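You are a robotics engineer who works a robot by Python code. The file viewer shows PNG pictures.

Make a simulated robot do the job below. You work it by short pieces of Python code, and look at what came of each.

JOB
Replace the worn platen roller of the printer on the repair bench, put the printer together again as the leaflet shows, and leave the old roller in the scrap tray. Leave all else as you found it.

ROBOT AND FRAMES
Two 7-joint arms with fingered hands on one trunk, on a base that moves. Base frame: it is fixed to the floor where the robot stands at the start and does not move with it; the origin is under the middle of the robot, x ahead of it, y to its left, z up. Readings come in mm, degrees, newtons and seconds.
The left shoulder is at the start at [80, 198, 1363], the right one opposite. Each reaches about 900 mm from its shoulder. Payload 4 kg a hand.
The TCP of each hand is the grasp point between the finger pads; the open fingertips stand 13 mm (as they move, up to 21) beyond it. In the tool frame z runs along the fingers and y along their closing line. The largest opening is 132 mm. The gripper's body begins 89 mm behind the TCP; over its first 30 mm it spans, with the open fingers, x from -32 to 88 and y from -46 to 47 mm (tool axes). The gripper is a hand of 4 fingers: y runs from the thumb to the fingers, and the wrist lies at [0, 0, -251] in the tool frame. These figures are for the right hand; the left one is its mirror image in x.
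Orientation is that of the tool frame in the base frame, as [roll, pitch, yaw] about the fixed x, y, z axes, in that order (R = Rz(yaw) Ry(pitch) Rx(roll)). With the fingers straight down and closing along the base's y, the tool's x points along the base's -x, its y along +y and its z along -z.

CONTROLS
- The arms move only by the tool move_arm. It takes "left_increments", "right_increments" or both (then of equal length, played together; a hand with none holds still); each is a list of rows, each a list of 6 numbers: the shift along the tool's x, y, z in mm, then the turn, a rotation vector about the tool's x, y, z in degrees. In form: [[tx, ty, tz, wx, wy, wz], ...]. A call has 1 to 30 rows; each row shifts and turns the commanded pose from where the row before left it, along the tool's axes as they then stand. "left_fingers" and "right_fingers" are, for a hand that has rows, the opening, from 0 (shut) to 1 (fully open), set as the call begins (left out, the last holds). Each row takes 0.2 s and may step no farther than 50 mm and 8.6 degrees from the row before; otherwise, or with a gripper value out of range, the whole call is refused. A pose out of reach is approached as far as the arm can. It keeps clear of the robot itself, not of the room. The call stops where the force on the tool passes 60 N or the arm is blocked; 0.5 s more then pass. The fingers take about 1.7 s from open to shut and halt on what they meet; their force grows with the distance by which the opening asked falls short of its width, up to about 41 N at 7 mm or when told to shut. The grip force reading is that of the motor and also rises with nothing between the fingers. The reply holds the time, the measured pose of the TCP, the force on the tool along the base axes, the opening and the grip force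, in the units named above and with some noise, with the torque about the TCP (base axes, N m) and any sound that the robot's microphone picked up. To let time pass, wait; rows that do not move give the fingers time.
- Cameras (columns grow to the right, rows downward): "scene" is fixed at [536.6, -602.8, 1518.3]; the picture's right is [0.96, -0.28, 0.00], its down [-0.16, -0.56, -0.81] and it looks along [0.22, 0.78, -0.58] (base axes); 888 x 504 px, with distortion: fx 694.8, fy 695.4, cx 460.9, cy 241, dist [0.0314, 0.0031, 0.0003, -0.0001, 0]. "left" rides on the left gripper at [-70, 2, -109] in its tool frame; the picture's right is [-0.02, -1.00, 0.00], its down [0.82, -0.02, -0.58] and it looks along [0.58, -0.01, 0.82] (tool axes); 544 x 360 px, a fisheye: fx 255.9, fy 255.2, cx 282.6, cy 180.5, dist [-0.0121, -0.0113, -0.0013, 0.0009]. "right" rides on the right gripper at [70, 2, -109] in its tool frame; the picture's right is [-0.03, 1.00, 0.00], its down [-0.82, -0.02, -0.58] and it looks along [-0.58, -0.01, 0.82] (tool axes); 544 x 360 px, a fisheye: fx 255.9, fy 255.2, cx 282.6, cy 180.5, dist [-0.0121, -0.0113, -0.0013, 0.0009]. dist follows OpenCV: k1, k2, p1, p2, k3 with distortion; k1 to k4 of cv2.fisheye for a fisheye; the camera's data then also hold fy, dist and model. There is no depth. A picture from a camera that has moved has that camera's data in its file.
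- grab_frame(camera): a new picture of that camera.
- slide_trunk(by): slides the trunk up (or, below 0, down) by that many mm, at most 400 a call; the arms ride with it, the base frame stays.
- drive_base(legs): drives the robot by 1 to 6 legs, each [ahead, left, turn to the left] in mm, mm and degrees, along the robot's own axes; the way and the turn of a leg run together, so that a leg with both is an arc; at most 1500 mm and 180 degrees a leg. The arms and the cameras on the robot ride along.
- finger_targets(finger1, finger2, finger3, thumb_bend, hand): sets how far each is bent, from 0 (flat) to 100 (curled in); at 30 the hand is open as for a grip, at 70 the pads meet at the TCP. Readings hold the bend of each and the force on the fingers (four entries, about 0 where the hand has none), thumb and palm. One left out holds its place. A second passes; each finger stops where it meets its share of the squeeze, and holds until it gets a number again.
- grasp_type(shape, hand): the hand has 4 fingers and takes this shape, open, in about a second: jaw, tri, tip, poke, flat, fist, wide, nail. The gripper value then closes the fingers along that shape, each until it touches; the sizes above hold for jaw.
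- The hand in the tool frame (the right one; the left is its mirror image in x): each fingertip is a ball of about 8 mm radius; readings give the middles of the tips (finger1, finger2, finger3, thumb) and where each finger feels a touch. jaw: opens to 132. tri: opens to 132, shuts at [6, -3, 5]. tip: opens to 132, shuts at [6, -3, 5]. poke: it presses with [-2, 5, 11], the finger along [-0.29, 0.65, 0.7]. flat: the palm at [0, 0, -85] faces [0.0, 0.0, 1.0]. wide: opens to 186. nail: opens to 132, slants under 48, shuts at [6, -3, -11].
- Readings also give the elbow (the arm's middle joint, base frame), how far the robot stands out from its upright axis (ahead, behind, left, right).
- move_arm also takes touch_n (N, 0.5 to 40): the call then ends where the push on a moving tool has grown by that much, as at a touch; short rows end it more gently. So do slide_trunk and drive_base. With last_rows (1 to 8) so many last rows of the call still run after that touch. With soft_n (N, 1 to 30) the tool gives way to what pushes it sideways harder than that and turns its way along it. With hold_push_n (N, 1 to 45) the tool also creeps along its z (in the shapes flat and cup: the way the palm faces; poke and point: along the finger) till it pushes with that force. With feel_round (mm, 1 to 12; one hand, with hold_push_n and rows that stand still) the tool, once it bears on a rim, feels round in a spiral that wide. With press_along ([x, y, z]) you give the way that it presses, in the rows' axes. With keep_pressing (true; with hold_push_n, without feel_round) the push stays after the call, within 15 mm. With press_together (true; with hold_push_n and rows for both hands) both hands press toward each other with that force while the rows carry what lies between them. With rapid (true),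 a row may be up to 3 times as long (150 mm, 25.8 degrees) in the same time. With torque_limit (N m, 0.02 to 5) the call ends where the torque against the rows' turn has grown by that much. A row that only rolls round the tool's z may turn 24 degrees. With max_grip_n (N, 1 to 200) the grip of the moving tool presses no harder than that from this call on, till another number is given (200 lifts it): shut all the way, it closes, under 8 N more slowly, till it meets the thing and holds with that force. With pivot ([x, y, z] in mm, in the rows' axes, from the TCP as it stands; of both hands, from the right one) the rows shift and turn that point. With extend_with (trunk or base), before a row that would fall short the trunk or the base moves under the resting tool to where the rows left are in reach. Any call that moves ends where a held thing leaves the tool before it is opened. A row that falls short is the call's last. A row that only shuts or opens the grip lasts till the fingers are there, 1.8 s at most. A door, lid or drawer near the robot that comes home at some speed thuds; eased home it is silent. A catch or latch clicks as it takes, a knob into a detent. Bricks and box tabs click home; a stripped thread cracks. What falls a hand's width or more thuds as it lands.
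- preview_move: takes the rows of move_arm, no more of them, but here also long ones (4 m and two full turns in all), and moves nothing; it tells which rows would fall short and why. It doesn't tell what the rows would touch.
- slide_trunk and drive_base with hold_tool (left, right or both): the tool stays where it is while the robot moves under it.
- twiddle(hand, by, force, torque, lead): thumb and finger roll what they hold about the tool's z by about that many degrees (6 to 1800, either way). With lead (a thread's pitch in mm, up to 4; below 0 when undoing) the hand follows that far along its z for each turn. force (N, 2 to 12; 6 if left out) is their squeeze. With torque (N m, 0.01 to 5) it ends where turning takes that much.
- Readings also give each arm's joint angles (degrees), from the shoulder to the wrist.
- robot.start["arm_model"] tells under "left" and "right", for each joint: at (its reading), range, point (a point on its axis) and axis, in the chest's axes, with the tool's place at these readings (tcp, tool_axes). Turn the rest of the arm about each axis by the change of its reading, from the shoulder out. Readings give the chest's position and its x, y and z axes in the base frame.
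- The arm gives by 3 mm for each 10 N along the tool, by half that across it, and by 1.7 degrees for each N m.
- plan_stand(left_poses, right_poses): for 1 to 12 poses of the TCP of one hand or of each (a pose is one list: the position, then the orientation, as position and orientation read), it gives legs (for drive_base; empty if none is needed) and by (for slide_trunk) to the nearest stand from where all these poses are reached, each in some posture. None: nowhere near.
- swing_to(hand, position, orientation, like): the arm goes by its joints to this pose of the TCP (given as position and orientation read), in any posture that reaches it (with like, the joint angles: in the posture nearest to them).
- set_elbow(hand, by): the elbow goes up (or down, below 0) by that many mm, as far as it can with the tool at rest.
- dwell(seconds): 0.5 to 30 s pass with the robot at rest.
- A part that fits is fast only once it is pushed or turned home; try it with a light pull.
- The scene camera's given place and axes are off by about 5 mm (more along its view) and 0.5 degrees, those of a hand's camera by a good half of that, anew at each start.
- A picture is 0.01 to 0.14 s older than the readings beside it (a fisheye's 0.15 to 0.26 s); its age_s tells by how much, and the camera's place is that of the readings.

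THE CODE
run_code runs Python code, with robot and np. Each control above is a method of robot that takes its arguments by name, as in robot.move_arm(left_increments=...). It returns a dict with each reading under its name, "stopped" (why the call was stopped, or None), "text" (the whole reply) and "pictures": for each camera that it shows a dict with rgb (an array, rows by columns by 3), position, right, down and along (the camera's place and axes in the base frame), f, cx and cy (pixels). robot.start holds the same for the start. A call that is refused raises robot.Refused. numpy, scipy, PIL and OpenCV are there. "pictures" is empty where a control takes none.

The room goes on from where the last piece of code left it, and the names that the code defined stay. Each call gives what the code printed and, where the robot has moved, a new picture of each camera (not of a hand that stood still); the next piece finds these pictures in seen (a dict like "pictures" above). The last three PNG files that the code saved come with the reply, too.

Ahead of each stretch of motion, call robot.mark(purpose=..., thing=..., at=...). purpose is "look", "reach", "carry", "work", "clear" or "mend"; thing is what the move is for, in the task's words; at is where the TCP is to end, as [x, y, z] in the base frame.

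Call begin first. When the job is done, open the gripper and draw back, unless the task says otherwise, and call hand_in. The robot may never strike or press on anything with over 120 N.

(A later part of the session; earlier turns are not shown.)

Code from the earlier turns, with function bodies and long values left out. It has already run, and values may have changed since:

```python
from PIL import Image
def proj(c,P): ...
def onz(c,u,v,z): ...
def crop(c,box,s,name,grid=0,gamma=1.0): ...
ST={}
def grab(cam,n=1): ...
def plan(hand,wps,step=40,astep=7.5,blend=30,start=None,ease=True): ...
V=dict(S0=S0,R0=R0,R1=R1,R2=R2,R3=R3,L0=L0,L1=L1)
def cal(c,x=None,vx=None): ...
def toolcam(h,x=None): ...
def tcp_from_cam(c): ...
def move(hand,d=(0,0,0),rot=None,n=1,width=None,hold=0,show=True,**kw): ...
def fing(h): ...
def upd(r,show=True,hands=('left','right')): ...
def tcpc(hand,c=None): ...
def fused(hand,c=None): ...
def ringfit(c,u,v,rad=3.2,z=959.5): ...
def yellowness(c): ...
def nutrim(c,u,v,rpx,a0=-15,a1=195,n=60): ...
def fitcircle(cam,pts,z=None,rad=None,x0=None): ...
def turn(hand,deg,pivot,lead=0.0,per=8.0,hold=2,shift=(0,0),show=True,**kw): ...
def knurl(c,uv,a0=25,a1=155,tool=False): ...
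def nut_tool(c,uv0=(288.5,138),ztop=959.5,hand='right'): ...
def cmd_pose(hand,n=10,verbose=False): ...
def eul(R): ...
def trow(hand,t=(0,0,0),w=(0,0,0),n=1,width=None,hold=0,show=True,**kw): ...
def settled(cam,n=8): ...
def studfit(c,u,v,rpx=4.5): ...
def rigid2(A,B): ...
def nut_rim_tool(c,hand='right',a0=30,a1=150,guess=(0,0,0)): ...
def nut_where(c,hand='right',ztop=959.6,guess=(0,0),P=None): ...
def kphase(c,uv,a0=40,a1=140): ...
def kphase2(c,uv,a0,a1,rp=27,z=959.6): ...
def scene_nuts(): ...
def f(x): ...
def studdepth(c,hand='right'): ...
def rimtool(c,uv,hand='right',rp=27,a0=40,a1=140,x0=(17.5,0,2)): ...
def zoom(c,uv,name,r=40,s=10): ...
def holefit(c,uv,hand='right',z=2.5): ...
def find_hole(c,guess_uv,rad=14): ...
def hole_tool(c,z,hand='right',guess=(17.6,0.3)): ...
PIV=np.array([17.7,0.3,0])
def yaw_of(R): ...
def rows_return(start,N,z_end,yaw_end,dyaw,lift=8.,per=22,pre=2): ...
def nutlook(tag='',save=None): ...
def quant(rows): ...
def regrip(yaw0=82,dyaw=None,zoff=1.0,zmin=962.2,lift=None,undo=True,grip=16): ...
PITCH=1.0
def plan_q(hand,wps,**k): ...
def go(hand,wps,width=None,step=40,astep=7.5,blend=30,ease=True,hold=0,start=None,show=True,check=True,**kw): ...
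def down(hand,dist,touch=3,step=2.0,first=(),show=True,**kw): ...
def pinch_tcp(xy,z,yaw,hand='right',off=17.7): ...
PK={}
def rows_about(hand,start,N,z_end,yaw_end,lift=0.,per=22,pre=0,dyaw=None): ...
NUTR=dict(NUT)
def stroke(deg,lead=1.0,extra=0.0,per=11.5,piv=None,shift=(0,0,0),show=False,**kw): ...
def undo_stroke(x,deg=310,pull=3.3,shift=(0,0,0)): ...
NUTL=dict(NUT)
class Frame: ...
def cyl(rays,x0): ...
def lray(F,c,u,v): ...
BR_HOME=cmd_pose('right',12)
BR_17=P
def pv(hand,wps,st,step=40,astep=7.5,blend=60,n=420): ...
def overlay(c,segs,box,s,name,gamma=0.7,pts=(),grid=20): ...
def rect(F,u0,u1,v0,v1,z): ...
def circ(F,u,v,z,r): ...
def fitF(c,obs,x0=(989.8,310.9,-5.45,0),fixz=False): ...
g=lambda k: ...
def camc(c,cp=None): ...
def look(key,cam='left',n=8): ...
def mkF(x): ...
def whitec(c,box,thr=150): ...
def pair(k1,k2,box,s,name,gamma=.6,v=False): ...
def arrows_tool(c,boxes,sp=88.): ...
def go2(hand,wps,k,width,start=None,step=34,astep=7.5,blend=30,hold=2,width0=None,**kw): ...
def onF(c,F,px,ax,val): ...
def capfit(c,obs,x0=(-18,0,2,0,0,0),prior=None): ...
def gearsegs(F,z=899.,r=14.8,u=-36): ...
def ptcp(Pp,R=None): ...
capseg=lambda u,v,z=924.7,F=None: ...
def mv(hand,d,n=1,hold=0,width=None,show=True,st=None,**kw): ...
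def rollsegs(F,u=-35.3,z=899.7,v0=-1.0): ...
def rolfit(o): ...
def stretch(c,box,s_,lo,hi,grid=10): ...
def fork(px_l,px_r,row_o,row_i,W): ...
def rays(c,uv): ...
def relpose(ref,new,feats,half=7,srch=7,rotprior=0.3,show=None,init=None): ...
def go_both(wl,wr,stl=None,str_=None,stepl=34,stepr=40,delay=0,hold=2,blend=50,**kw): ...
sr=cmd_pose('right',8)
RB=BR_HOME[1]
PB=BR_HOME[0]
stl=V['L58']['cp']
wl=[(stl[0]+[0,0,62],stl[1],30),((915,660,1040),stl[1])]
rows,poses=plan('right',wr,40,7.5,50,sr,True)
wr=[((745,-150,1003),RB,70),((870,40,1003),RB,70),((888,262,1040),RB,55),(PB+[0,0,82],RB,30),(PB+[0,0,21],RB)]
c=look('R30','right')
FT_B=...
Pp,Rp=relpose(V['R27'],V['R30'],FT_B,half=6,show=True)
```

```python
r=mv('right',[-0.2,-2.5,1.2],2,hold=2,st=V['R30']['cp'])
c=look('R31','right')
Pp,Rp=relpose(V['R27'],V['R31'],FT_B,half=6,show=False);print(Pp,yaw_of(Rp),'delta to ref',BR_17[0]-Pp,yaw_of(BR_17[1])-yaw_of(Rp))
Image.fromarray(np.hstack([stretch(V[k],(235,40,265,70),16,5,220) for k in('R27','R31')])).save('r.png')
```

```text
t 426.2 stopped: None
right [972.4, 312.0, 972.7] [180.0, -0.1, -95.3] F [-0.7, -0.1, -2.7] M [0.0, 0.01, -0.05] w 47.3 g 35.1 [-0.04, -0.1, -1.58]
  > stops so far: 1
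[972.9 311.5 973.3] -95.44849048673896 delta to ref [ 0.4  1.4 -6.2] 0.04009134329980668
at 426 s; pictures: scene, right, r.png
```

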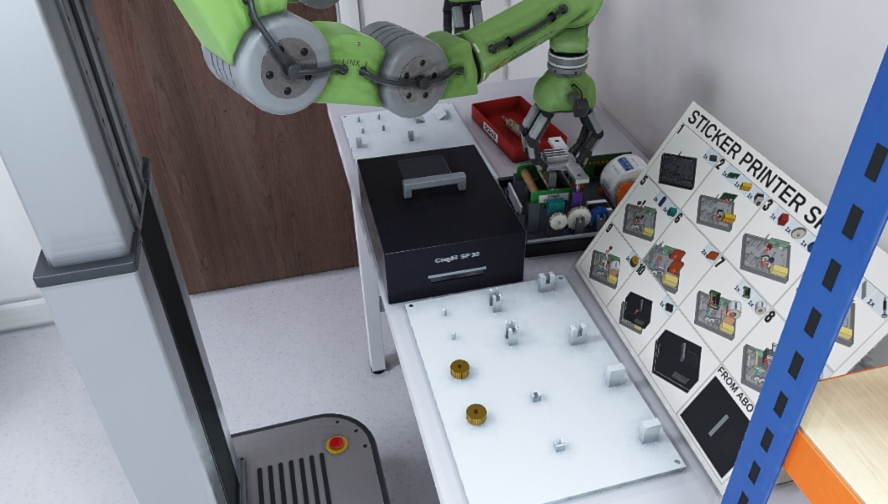

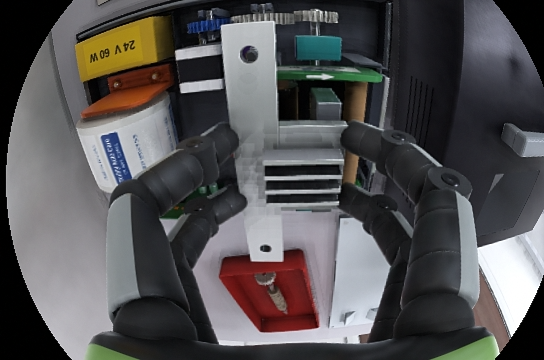

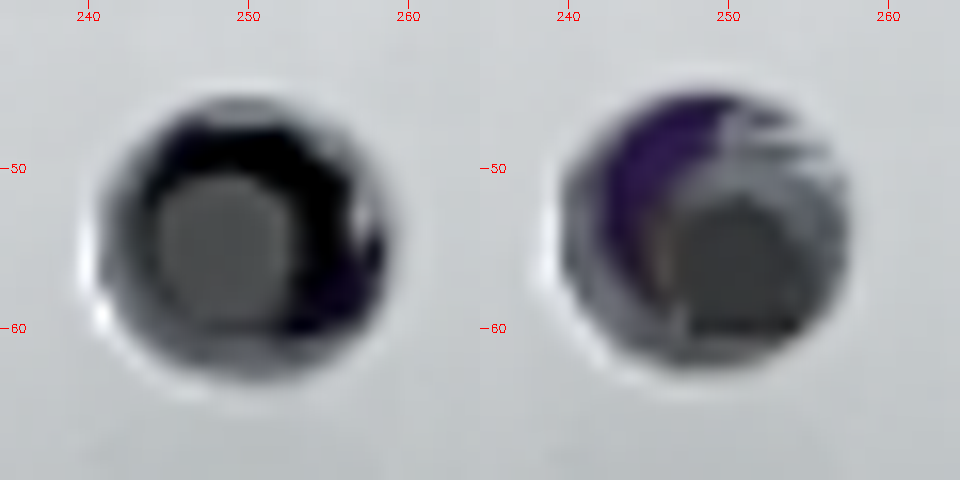

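```python
r=mv('right',[0.5,1.5,-2.5],2,hold=2,st=V['R31']['cp'])
c=look('R32','right')
Pp,Rp=relpose(V['R27'],V['R32'],FT_B,half=6,show=False);print(Pp,c['cp'][0],'delta to ref',BR_17[0]-Pp,yaw_of(BR_17[1])-yaw_of(Rp))
Image.fromarray(np.hstack([stretch(V[k],(235,40,265,70),16,5,220) for k in('R27','R32')])).save('r.png')
tcr=toolcam('right');H=onz(tcr,248.7,54,2.1);print(H,proj(tcr,[H+[0,0,d] for d in(0,4,6,8,10)]))
```

```text
t 427.5 stopped: None
right [973.5, 312.6, 970.9] [179.9, -0.1, -95.3] F [0.1, -0.8, -2.0] M [-0.03, 0.01, -0.03] w 47.2 g 35.3 [0.01, -0.02, -1.32]
  > stops so far: 1
[973.  312.3 971. ] [974.1 311.5 970.1] delta to ref [ 0.3  0.6 -3.9] 0.08217434370108379
[ 57.6 -15.6   2.1] [[248.7  54. ]
 [249.9  53. ]
 [250.5  52.5]
 [251.   52. ]
 [251.6  51.6]]
at 428 s; pictures: scene, r.png
```

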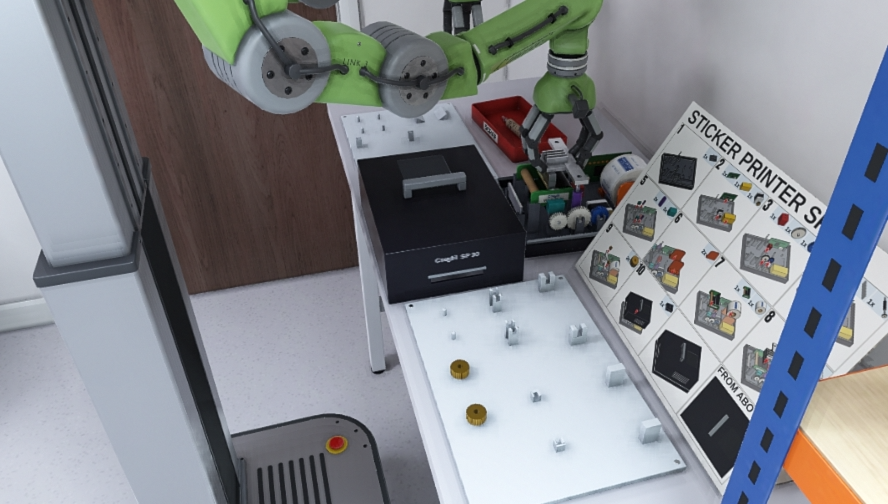

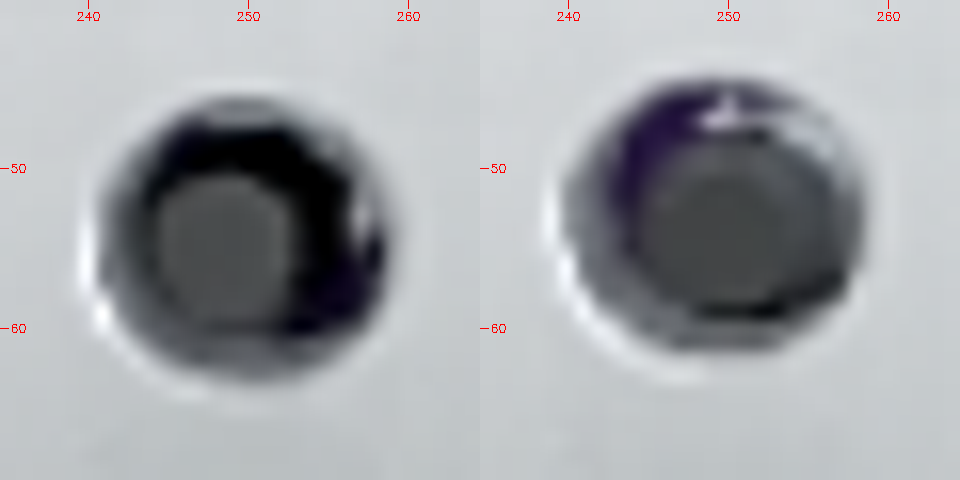

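```python
P,Rr=V['R32']['cp']
rows=quant([np.r_[Rr.T@np.array(d),0,0,0] for d in [(0.4,0.9,-0.6),(0,0.1,-1.2),(0,0,-1.5),(0,0,-2),(0,0,-3),(0,0,-4),(0,0,-4),(0,0,-2.5),(0,0,-1.5),(0,0,-0.8)]])
r=upd(robot.move_arm(right_increments=rows+[[0]*6]*2,touch_n=7),True,('right',))
c=look('R33','right');V['S36']=grab('scene',12)
Pp,Rp=relpose(V['R27'],V['R33'],FT_B,half=6,show=False);print(Pp,c['cp'][0])
V['R26']['cp']=BR_HOME;P6,R6=relpose(V['R27'],V['R26'],FT_B,half=6);print('seated before',P6)
pair('R26','R33',(190,0,380,290),4,'r.png',.7)
```

```text
t 430.0 stopped: stopped in row 10 (right hand): the force on the tool changed by as much as was asked; the commanded pose now lies on the row's line, as far along as the tool got
right [975.0, 313.8, 956.9] [-179.7, -0.1, -95.2] F [0.5, 1.9, -0.3] M [-0.02, -0.03, 0.04] w 47.2 g 35.7 
  > stops so far: 1
[974.9 312.8 958.1] [974.5 312.5 955.2]
seated before [974.1 312.6 951.4]
at 430 s; pictures: scene, right, r.png
```

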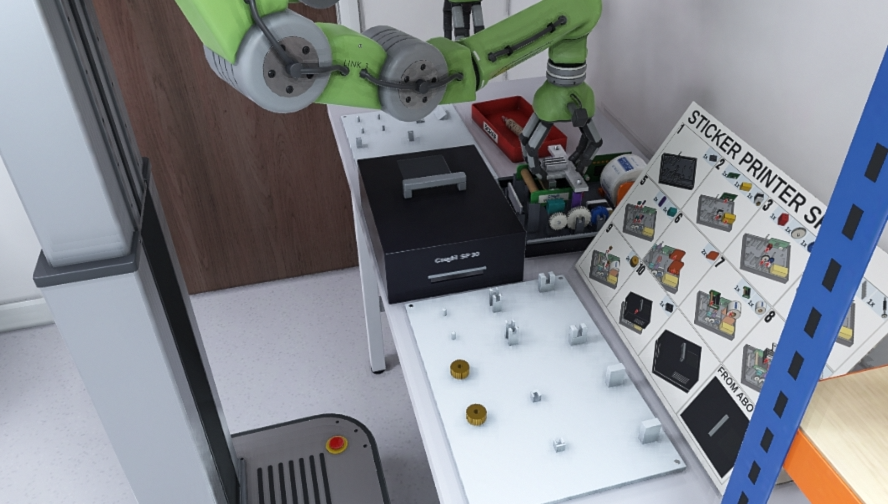

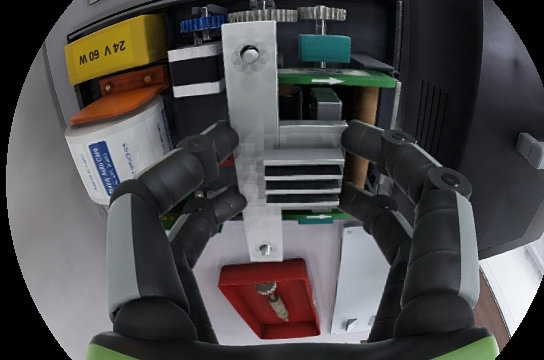

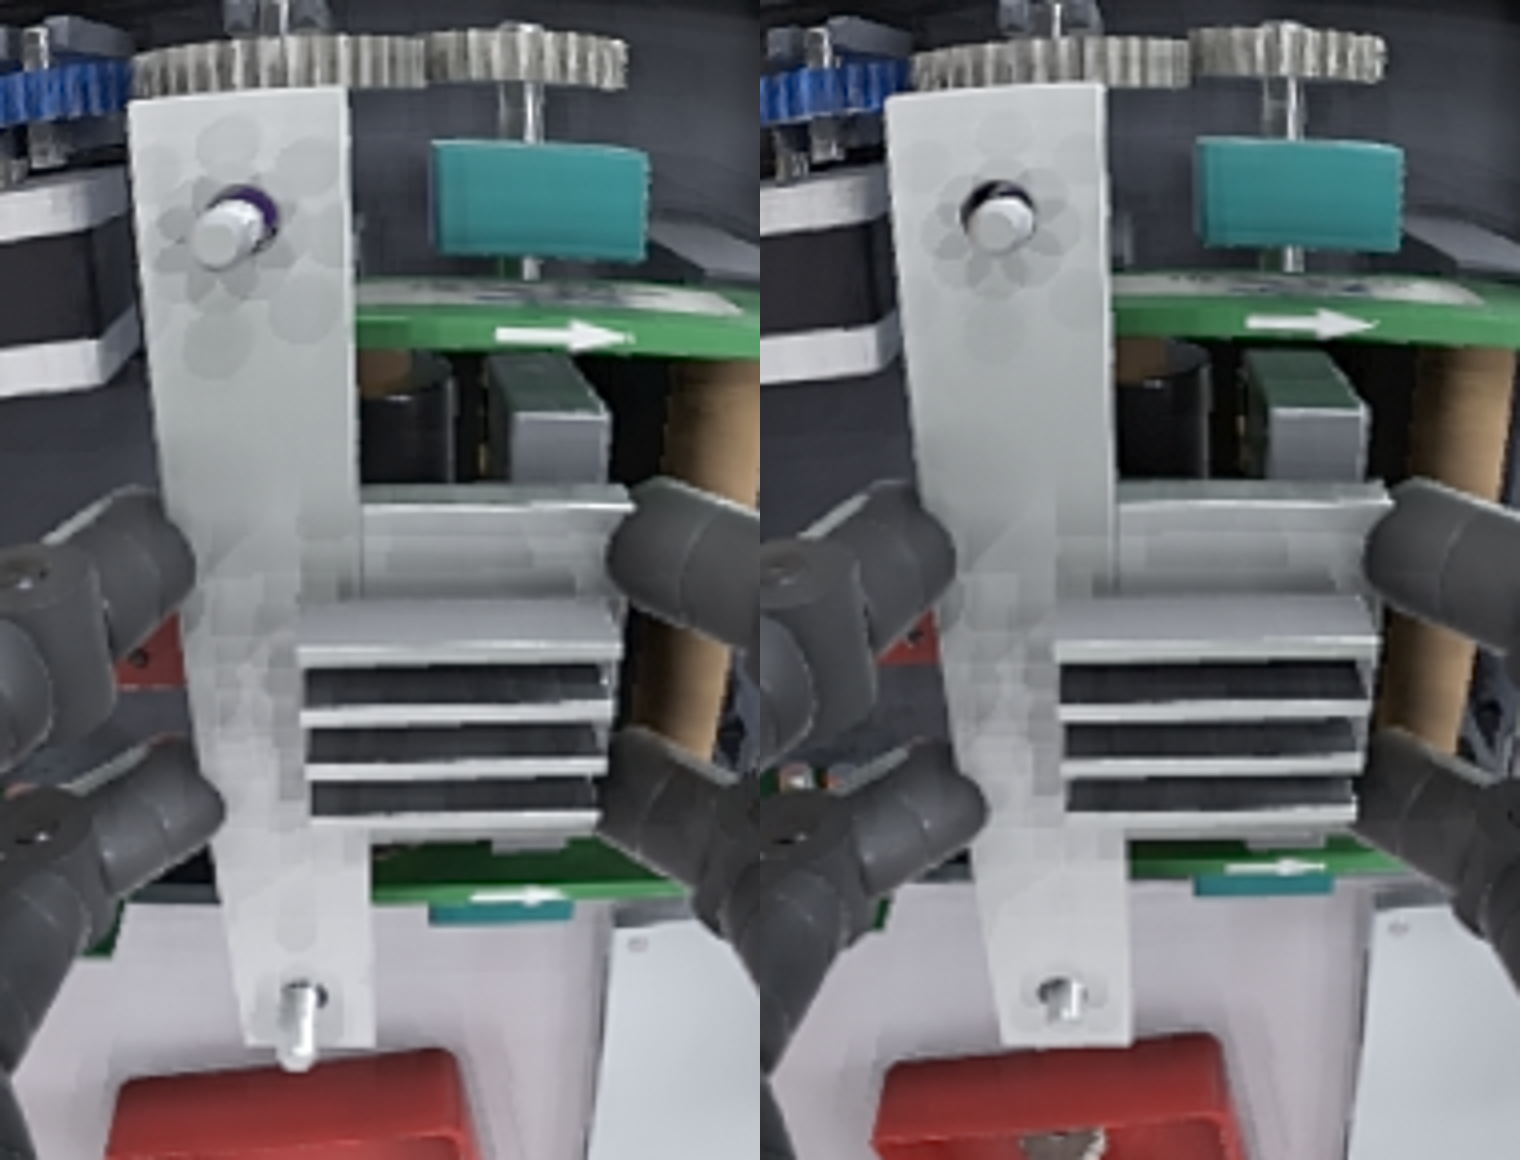

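```python
r=mv('right',[-0.4,0.4,-3],3,hold=3,st=V['R33']['cp'])
print(ST['right_finger forces'],ST.get('right_touch'),ST['right_moment'])
c=look('R34','right')
Pp,Rp=relpose(V['R27'],V['R34'],FT_B,half=6,show=False);print(Pp,c['cp'][0])
pair('R26','R34',(230,60,380,160),5,'r.png',.5)
```

```text
t 431.2 stopped: None
right [974.8, 313.9, 956.6] [-179.3, -0.2, -95.1] F [0.7, 0.7, 5.3] M [-0.03, -0.12, 0.04] w 47.1 g 35.8 [0.6, 0.2, 5.79]
  > stops so far: 1
[32.9, 32.2, 34.7, 0.0, 31.8, 0.1] [[17.7, 26.8, 4.6], [-17.5, 27.4, 3.3], [-18.5, -27.0, 4.0], [18.8, -26.9, 5.1]] [-0.03, -0.12, 0.04]
[974.7 312.7 957.7] [974.1 313.1 952.2]
at 431 s; pictures: scene, r.png
```

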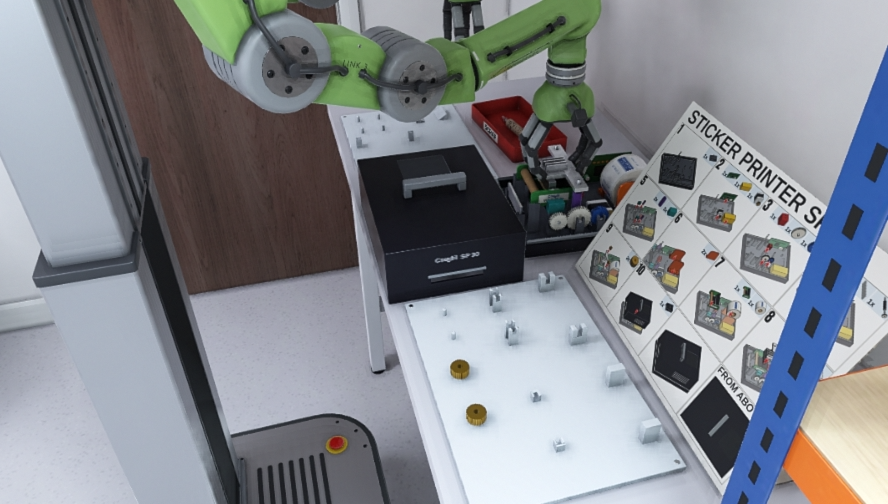

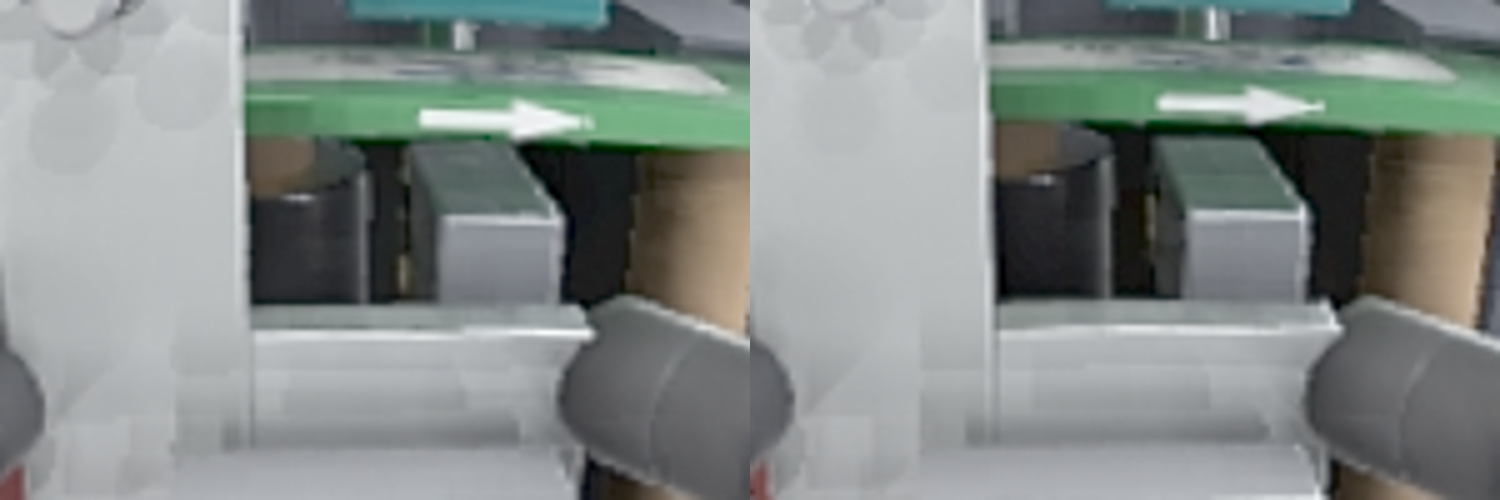

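```python
A=np.hstack([stretch(V[k],(232,38,268,72),14,5,235) for k in('R26','R32','R34')]);B=np.hstack([stretch(V[k],(248,236,284,270),14,60,245) for k in('R26','R32','R34')])
Image.fromarray(np.vstack([A,B])).save('r.png')
V['S37']=grab('scene',12)
Image.fromarray(np.hstack([stretch(V[k],(560,160,600,215),12,5,200) for k in('S9','S37','S34')])).save('s.png')
Image.fromarray(stretch(V['L13'],(255,160,305,255),10,5,255)).save('l.png')
```

```text
at 431 s; pictures: r.png, s.png, l.png
```

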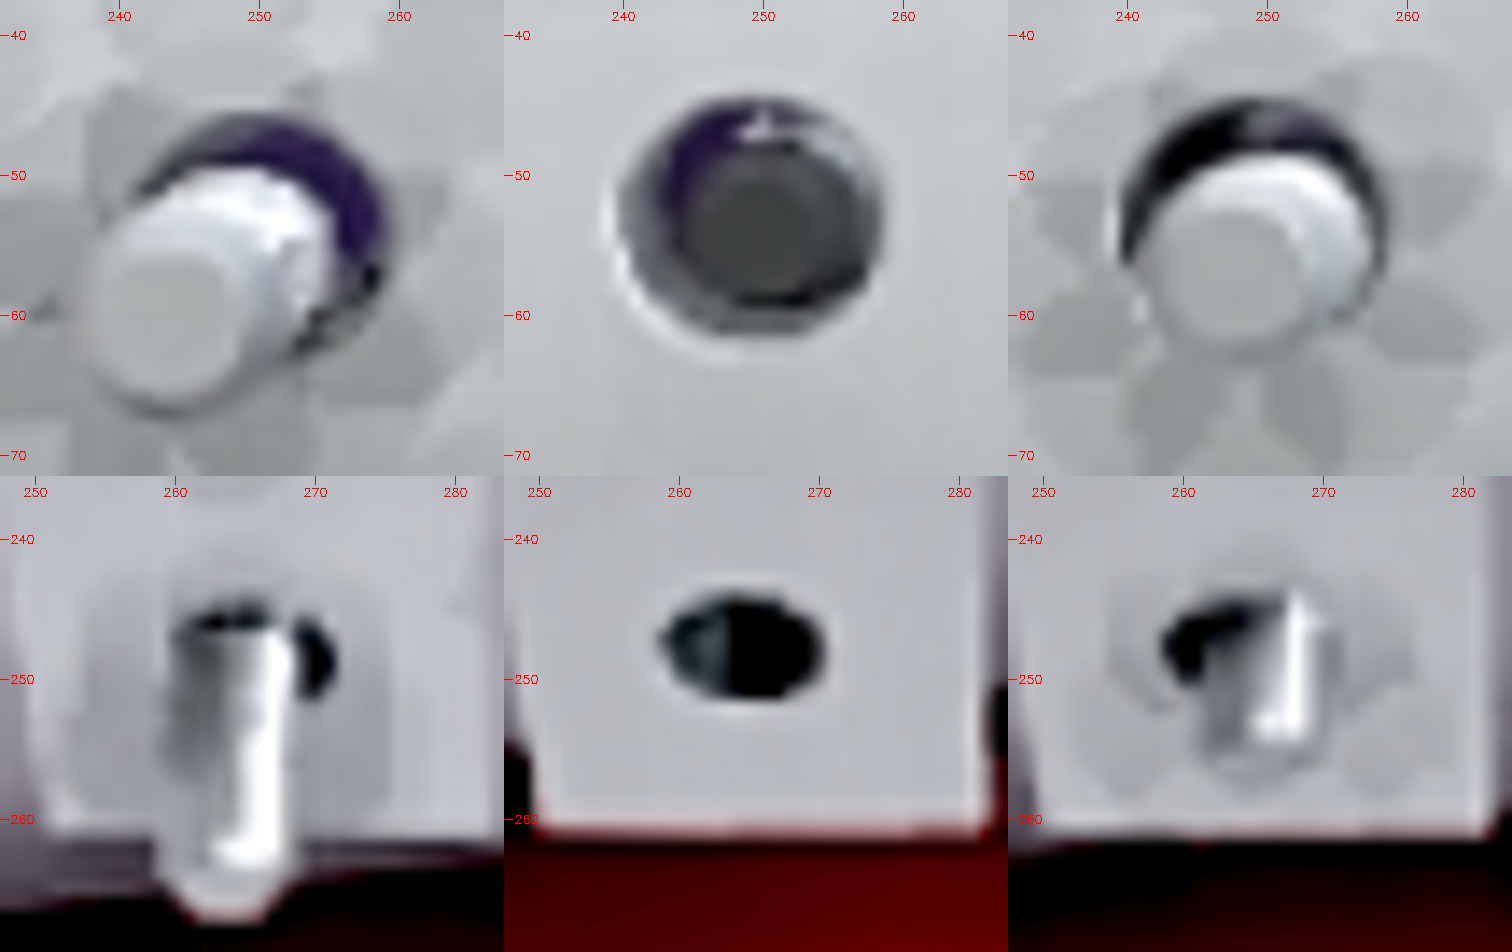

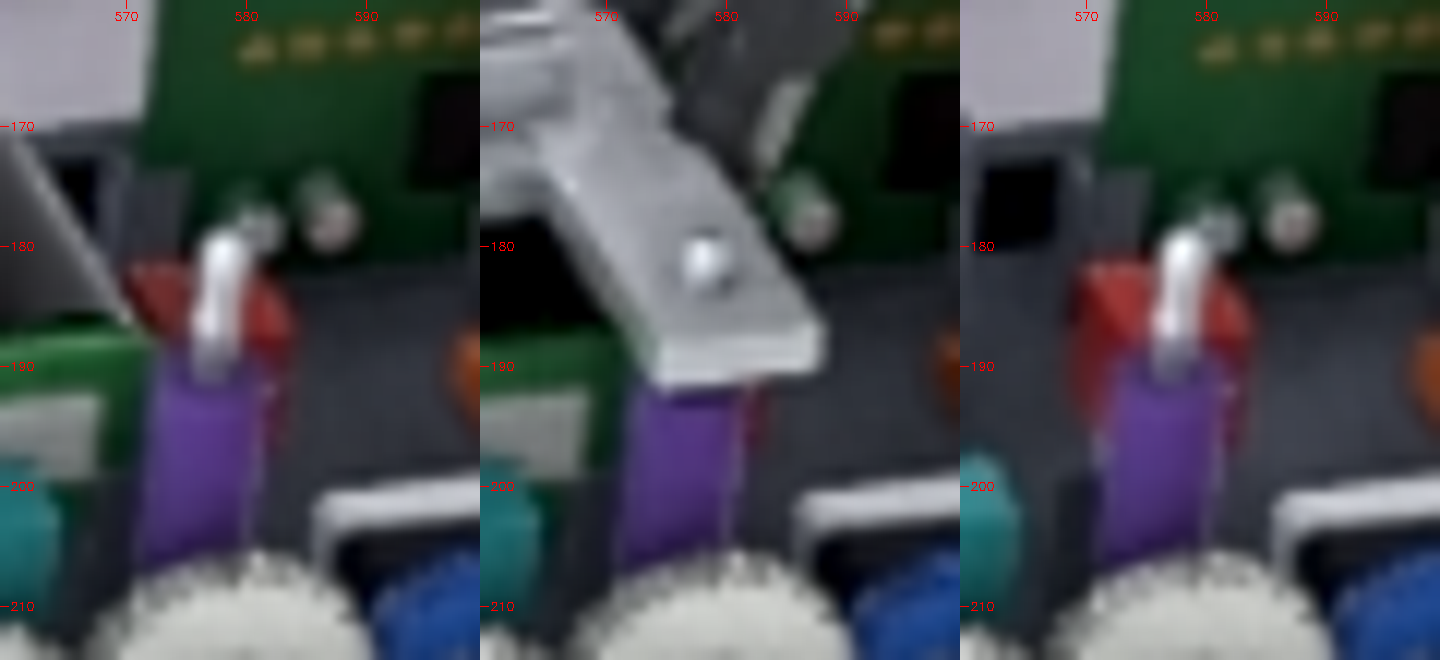

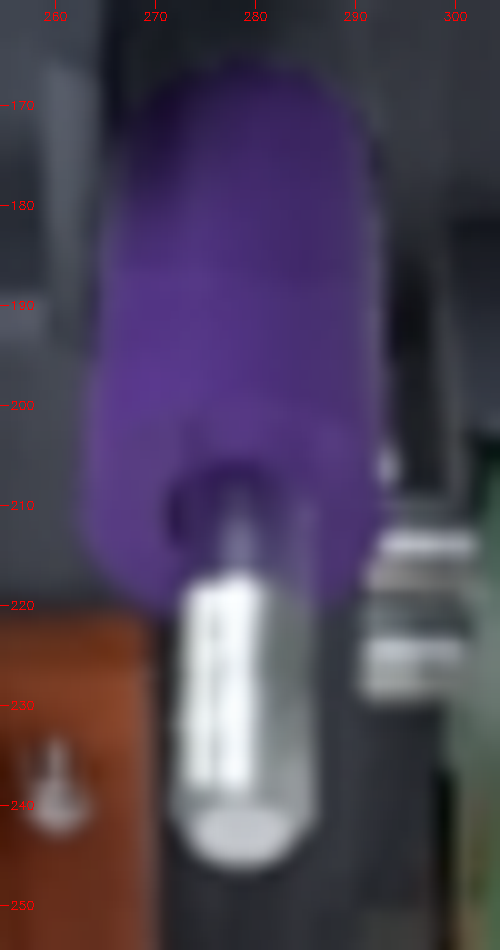

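```python
robot.mark(purpose='mend',thing='print-head bridge',at=PB.round().tolist())
P,Rr=V['R34']['cp']
rows=quant([np.r_[Rr.T@np.array(d),0,0,0] for d in [(-0.3,0.2,2.5),(-0.7,0.4,1.7)]])
r=upd(robot.move_arm(right_increments=rows+[[0]*6]*2),True,('right',))
c=look('R35','right')
Pp,Rp=relpose(V['R27'],V['R35'],FT_B,half=6,show=False);print(Pp,c['cp'][0])
A=np.hstack([stretch(V[k],(232,38,268,72),14,5,235) for k in('R34','R35')]);B=np.hstack([stretch(V[k],(248,236,284,270),14,60,245) for k in('R34','R35')])
Image.fromarray(np.vstack([A,B])).save('r.png')
```

```text
t 432.1 stopped: None
right [973.8, 314.6, 956.5] [-179.7, -0.2, -95.3] F [1.2, -0.1, -2.1] M [0.02, -0.01, 0.05] w 46.9 g 34.7 [0.22, -0.77, -1.78]
  > stops so far: 1
[974.  314.2 958.5] [973.1 313.5 956.3]
at 432 s; pictures: scene, r.png
```

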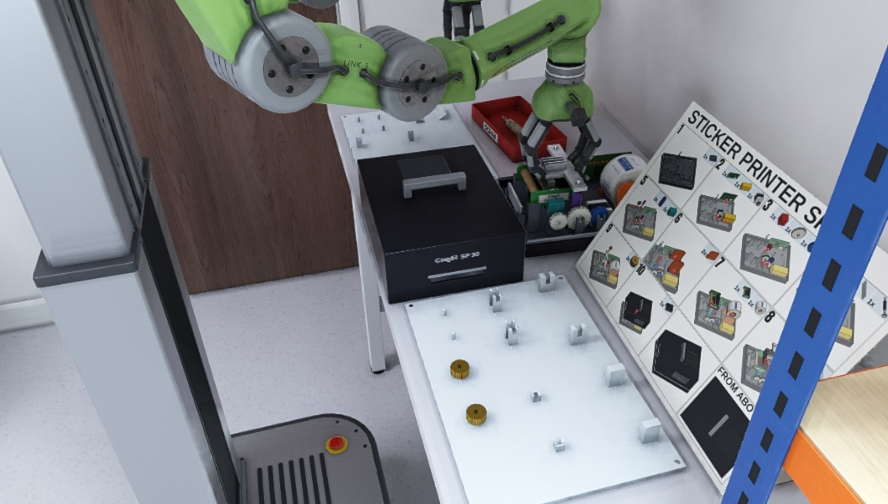

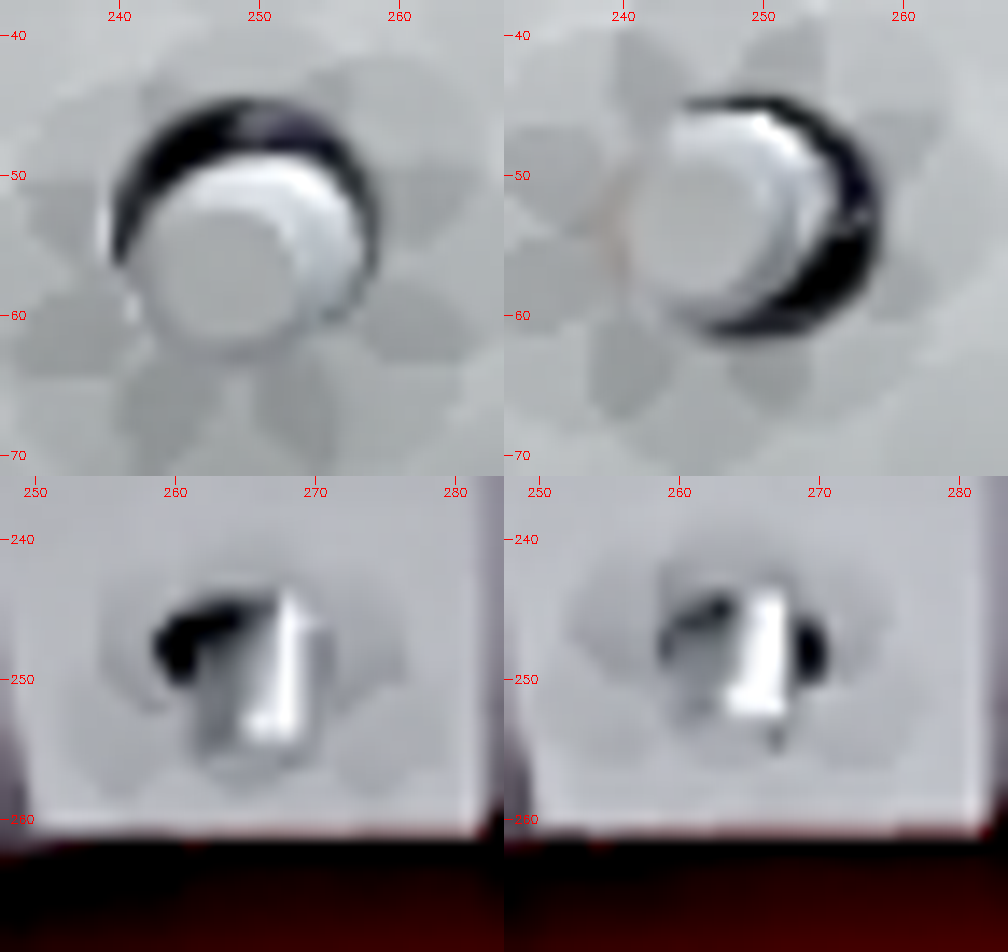

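```python
P,Rr=V['R35']['cp']
rows=quant([np.r_[Rr.T@np.array(d),0,0,0] for d in [(0.1,-0.2,-1.0),(0.1,0,-1.2),(0,0,-1.5),(0,0,-1.5),(0,0,-1.2),(0,0,-1.0)]])
r=upd(robot.move_arm(right_increments=rows+[[0]*6]*2,touch_n=9),True,('right',))
c=look('R36','right')
Pp,Rp=relpose(V['R27'],V['R36'],FT_B,half=6,show=False);print(Pp,c['cp'][0],'seated',P6)
A=np.hstack([stretch(V[k],(232,38,268,72),14,5,235) for k in('R26','R36')]);B=np.hstack([stretch(V[k],(248,236,284,270),14,60,245) for k in('R26','R36')])
Image.fromarray(np.vstack([A,B])).save('r.png')
```

```text
t 433.9 stopped: None
right [973.5, 312.7, 949.8] [-179.7, -0.1, -95.4] F [1.6, 2.2, -0.2] M [0.03, -0.01, -0.08] w 47.1 g 35.2 [1.17, 1.65, -0.93]
  > stops so far: 1
[974.1 312.7 953.2] [973.3 313.3 948.9] seated [974.1 312.6 951.4]
at 434 s; pictures: scene, right, r.png
```

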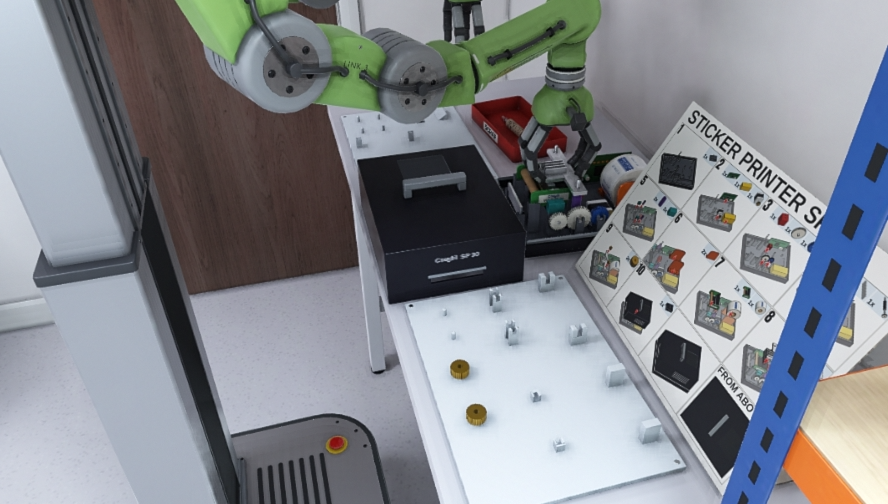

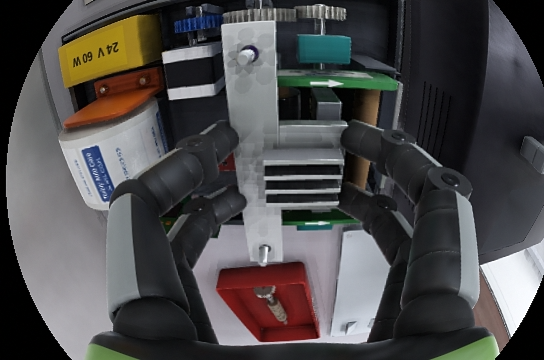

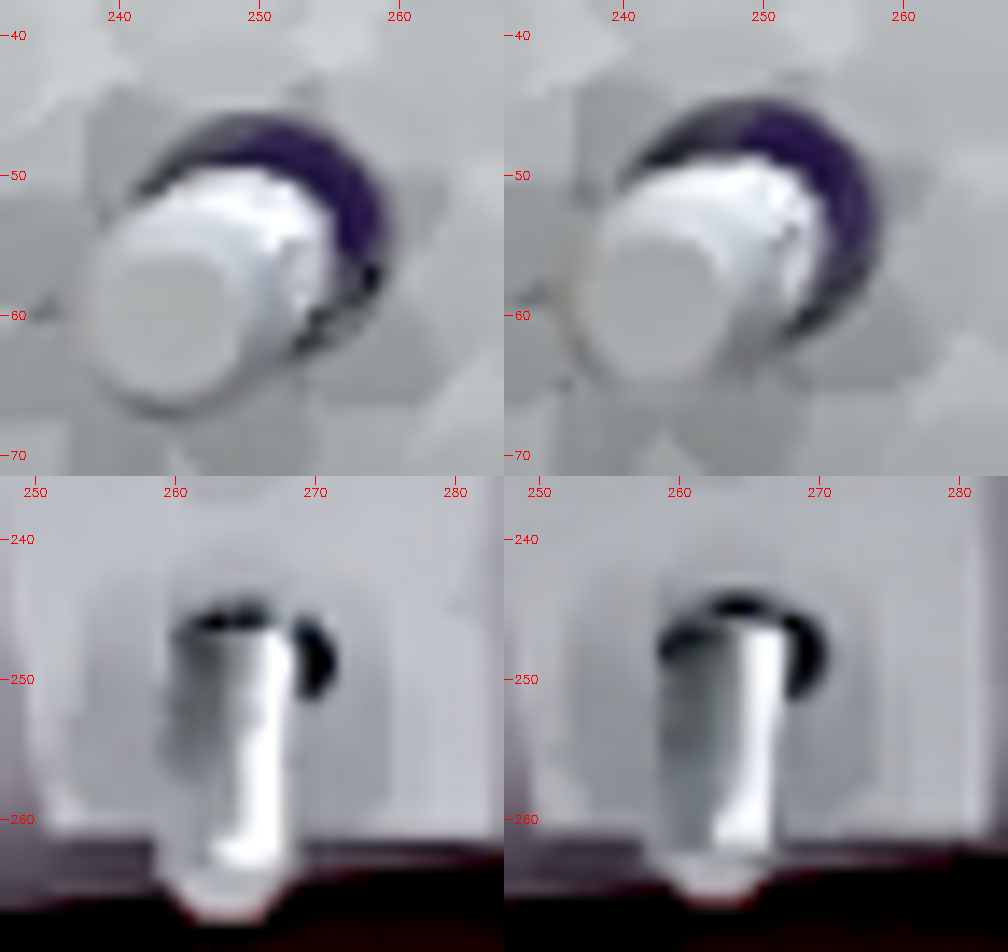

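```python
robot.mark(purpose='carry',thing='print-head bridge',at=PB.round().tolist())
r=mv('right',[0.5,0.7,-1.6],2,hold=2,st=V['R36']['cp'])
c=look('R37','right')
Pp,Rp=relpose(V['R27'],V['R37'],FT_B,half=6,show=False);print(Pp,c['cp'][0],'seated',P6)
print(PIV,NUTR,NUTL,PITCH,PK)
A=np.hstack([stretch(V[k],(232,38,268,72),14,5,235) for k in('R26','R37')]);B=np.hstack([stretch(V[k],(248,236,284,270),14,60,245) for k in('R26','R37')])
Image.fromarray(np.vstack([A,B])).save('r.png')
```

```text
t 434.9 stopped: None
right [973.8, 312.5, 948.6] [-179.6, -0.1, -95.4] F [0.1, -0.5, 1.5] M [-0.01, -0.01, -0.03] w 47.1 g 35.3 [0.77, -0.65, 1.55]
  > stops so far: 1
[973.8 312.8 951.9] [973.9 314.1 947.2] seated [974.1 312.6 951.4]
[17.7  0.3  0. ] {'xy': array([984.7, 253.7]), 'top': 963.7305555555556, 'turned': 1487.0, 'base': 959.6} {'xy': array([995.2, 368.7]), 'top': 963.7305555555556, 'turned': 1487, 'base': 959.6} 1.0 {'nutR': (array([719.1,  22.2, 874.3]), array([[-0.2, -1. , -0. ],
       [-1. ,  0.2, -0. ],
       [ 0. ,  0. , -1. ]])), 'nutL': (array([715.2, -54.6, 872. ]), array([[-0.2, -1. , -0. ],
       [-1. ,  0.2,  0. ],
       [-0. ,  0. , -1. ]]))}
at 435 s; pictures: scene, r.png
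```

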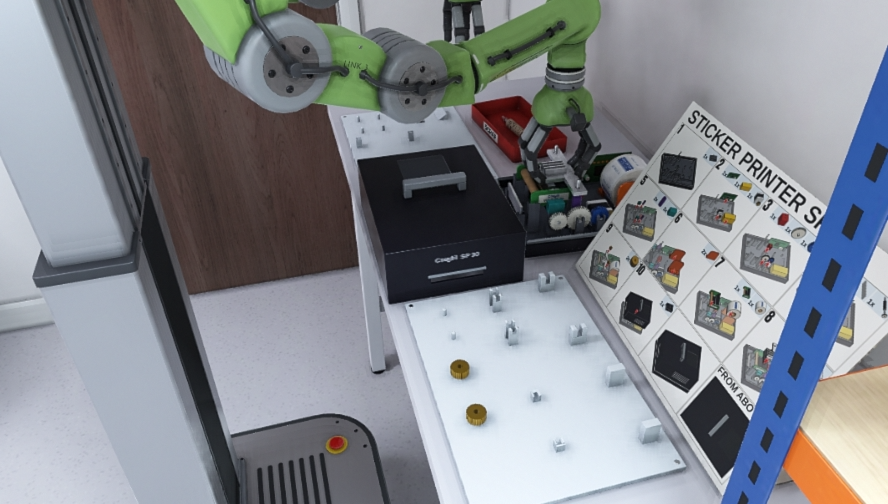

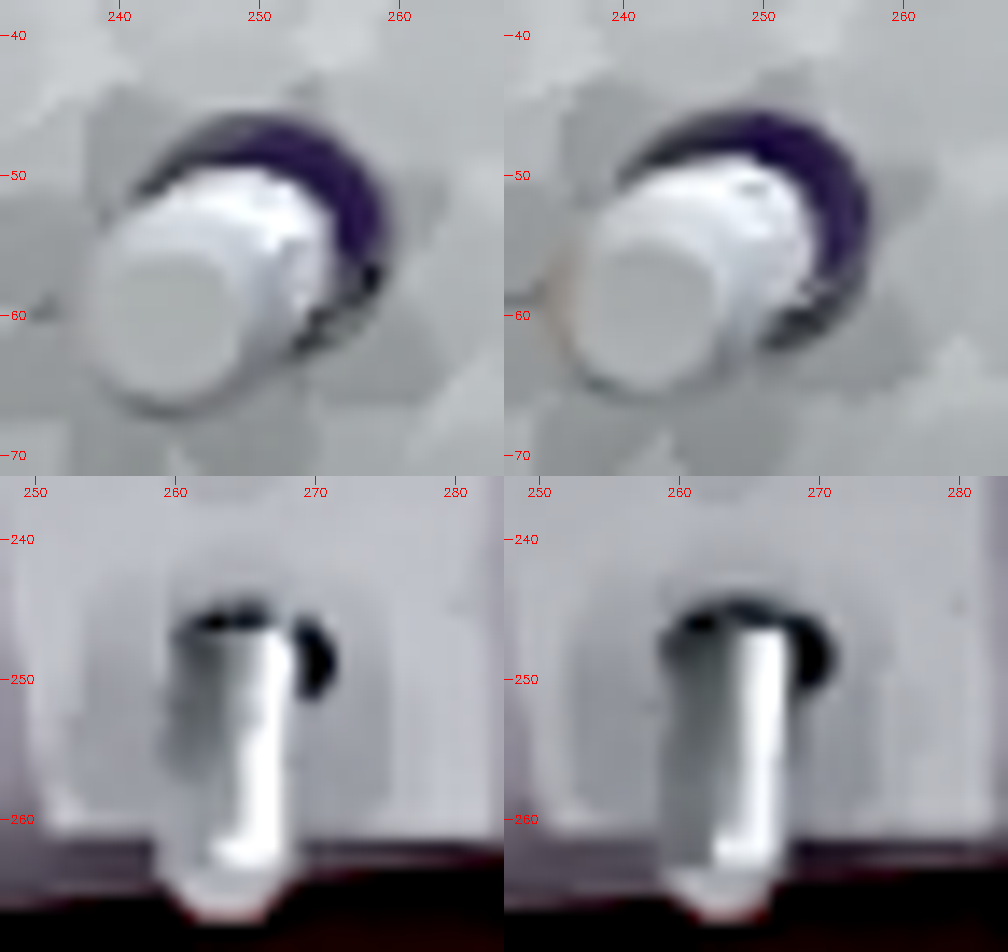

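```python
robot.mark(purpose='clear',thing='print-head bridge',at=[970,310,1000])
P,Rr=V['R37']['cp']
rows=quant([np.r_[Rr.T@np.array(d),0,0,0] for d in [(0,0,1.5),(0,0,0),(0,0,0.5),(0,0,6),(0,0,14)]])
r=upd(robot.move_arm(right_increments=rows,right_fingers=64/132),True,('right',))
s=cal(grab('scene',10));NP=[onz(s,459.5,365.7,869.5),onz(s,476,410.8,869.5)];print(NP)
print([ (PK[k][0]+PK[k][1]@PIV).round(1) for k in PK],[yaw_of(PK[k][1]) for k in PK])
crop(s,(440,350,500,430),10,'s.png',grid=10)
```

```text
t 436.3 stopped: None
right [973.5, 314.8, 968.8] [-179.7, -0.2, -95.4] F [-0.8, 0.3, -0.2] M [-0.02, -0.02, 0.0] w 64.2 g 0.0 
  > stops so far: 1
[array([714.8,   4.5, 869.5]), array([713. , -72.2, 869.5])]
[array([715.7,   4.8, 874.4]), array([711.8, -72. , 872. ])] [np.float64(-100.00403827887983), np.float64(-100.07990425095002)]
at 436 s; pictures: scene, right, s.png
```

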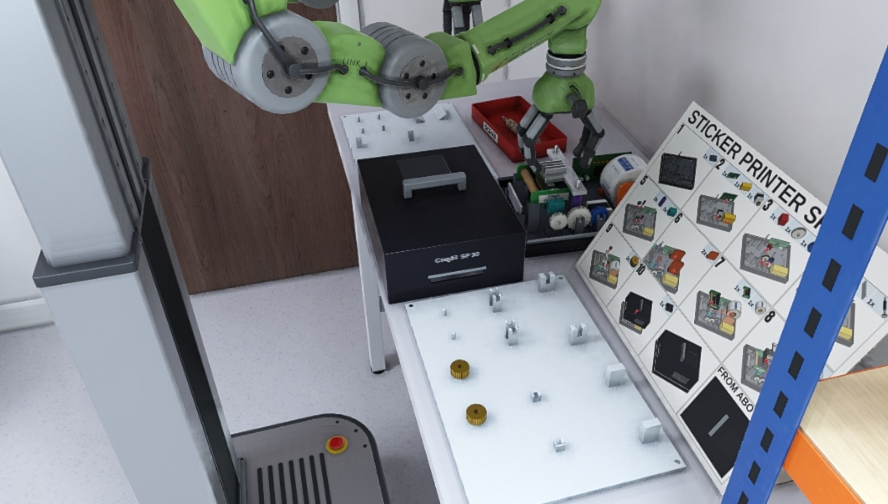

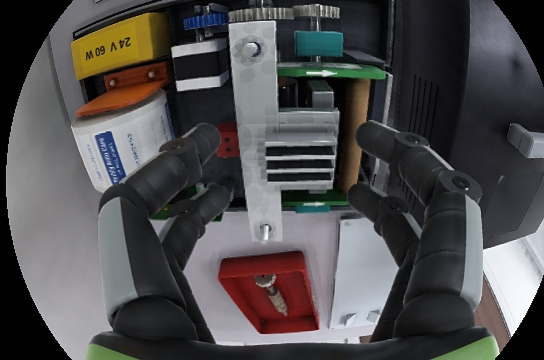

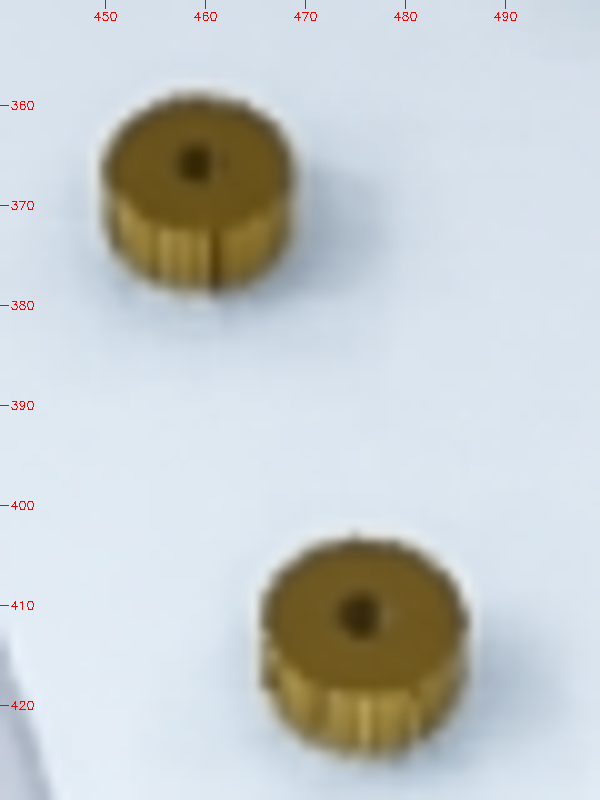

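```python
V['S40']=settled('scene',6)
crop(V['S40'],(0,0,888,504),1.5,'s.png',gamma=0.8)
c=look('R40','right');crop(V['R40'],(0,0,544,360),2,'r.png',gamma=0.7)
```

```text
at 436 s; pictures: scene, s.png, r.png
```

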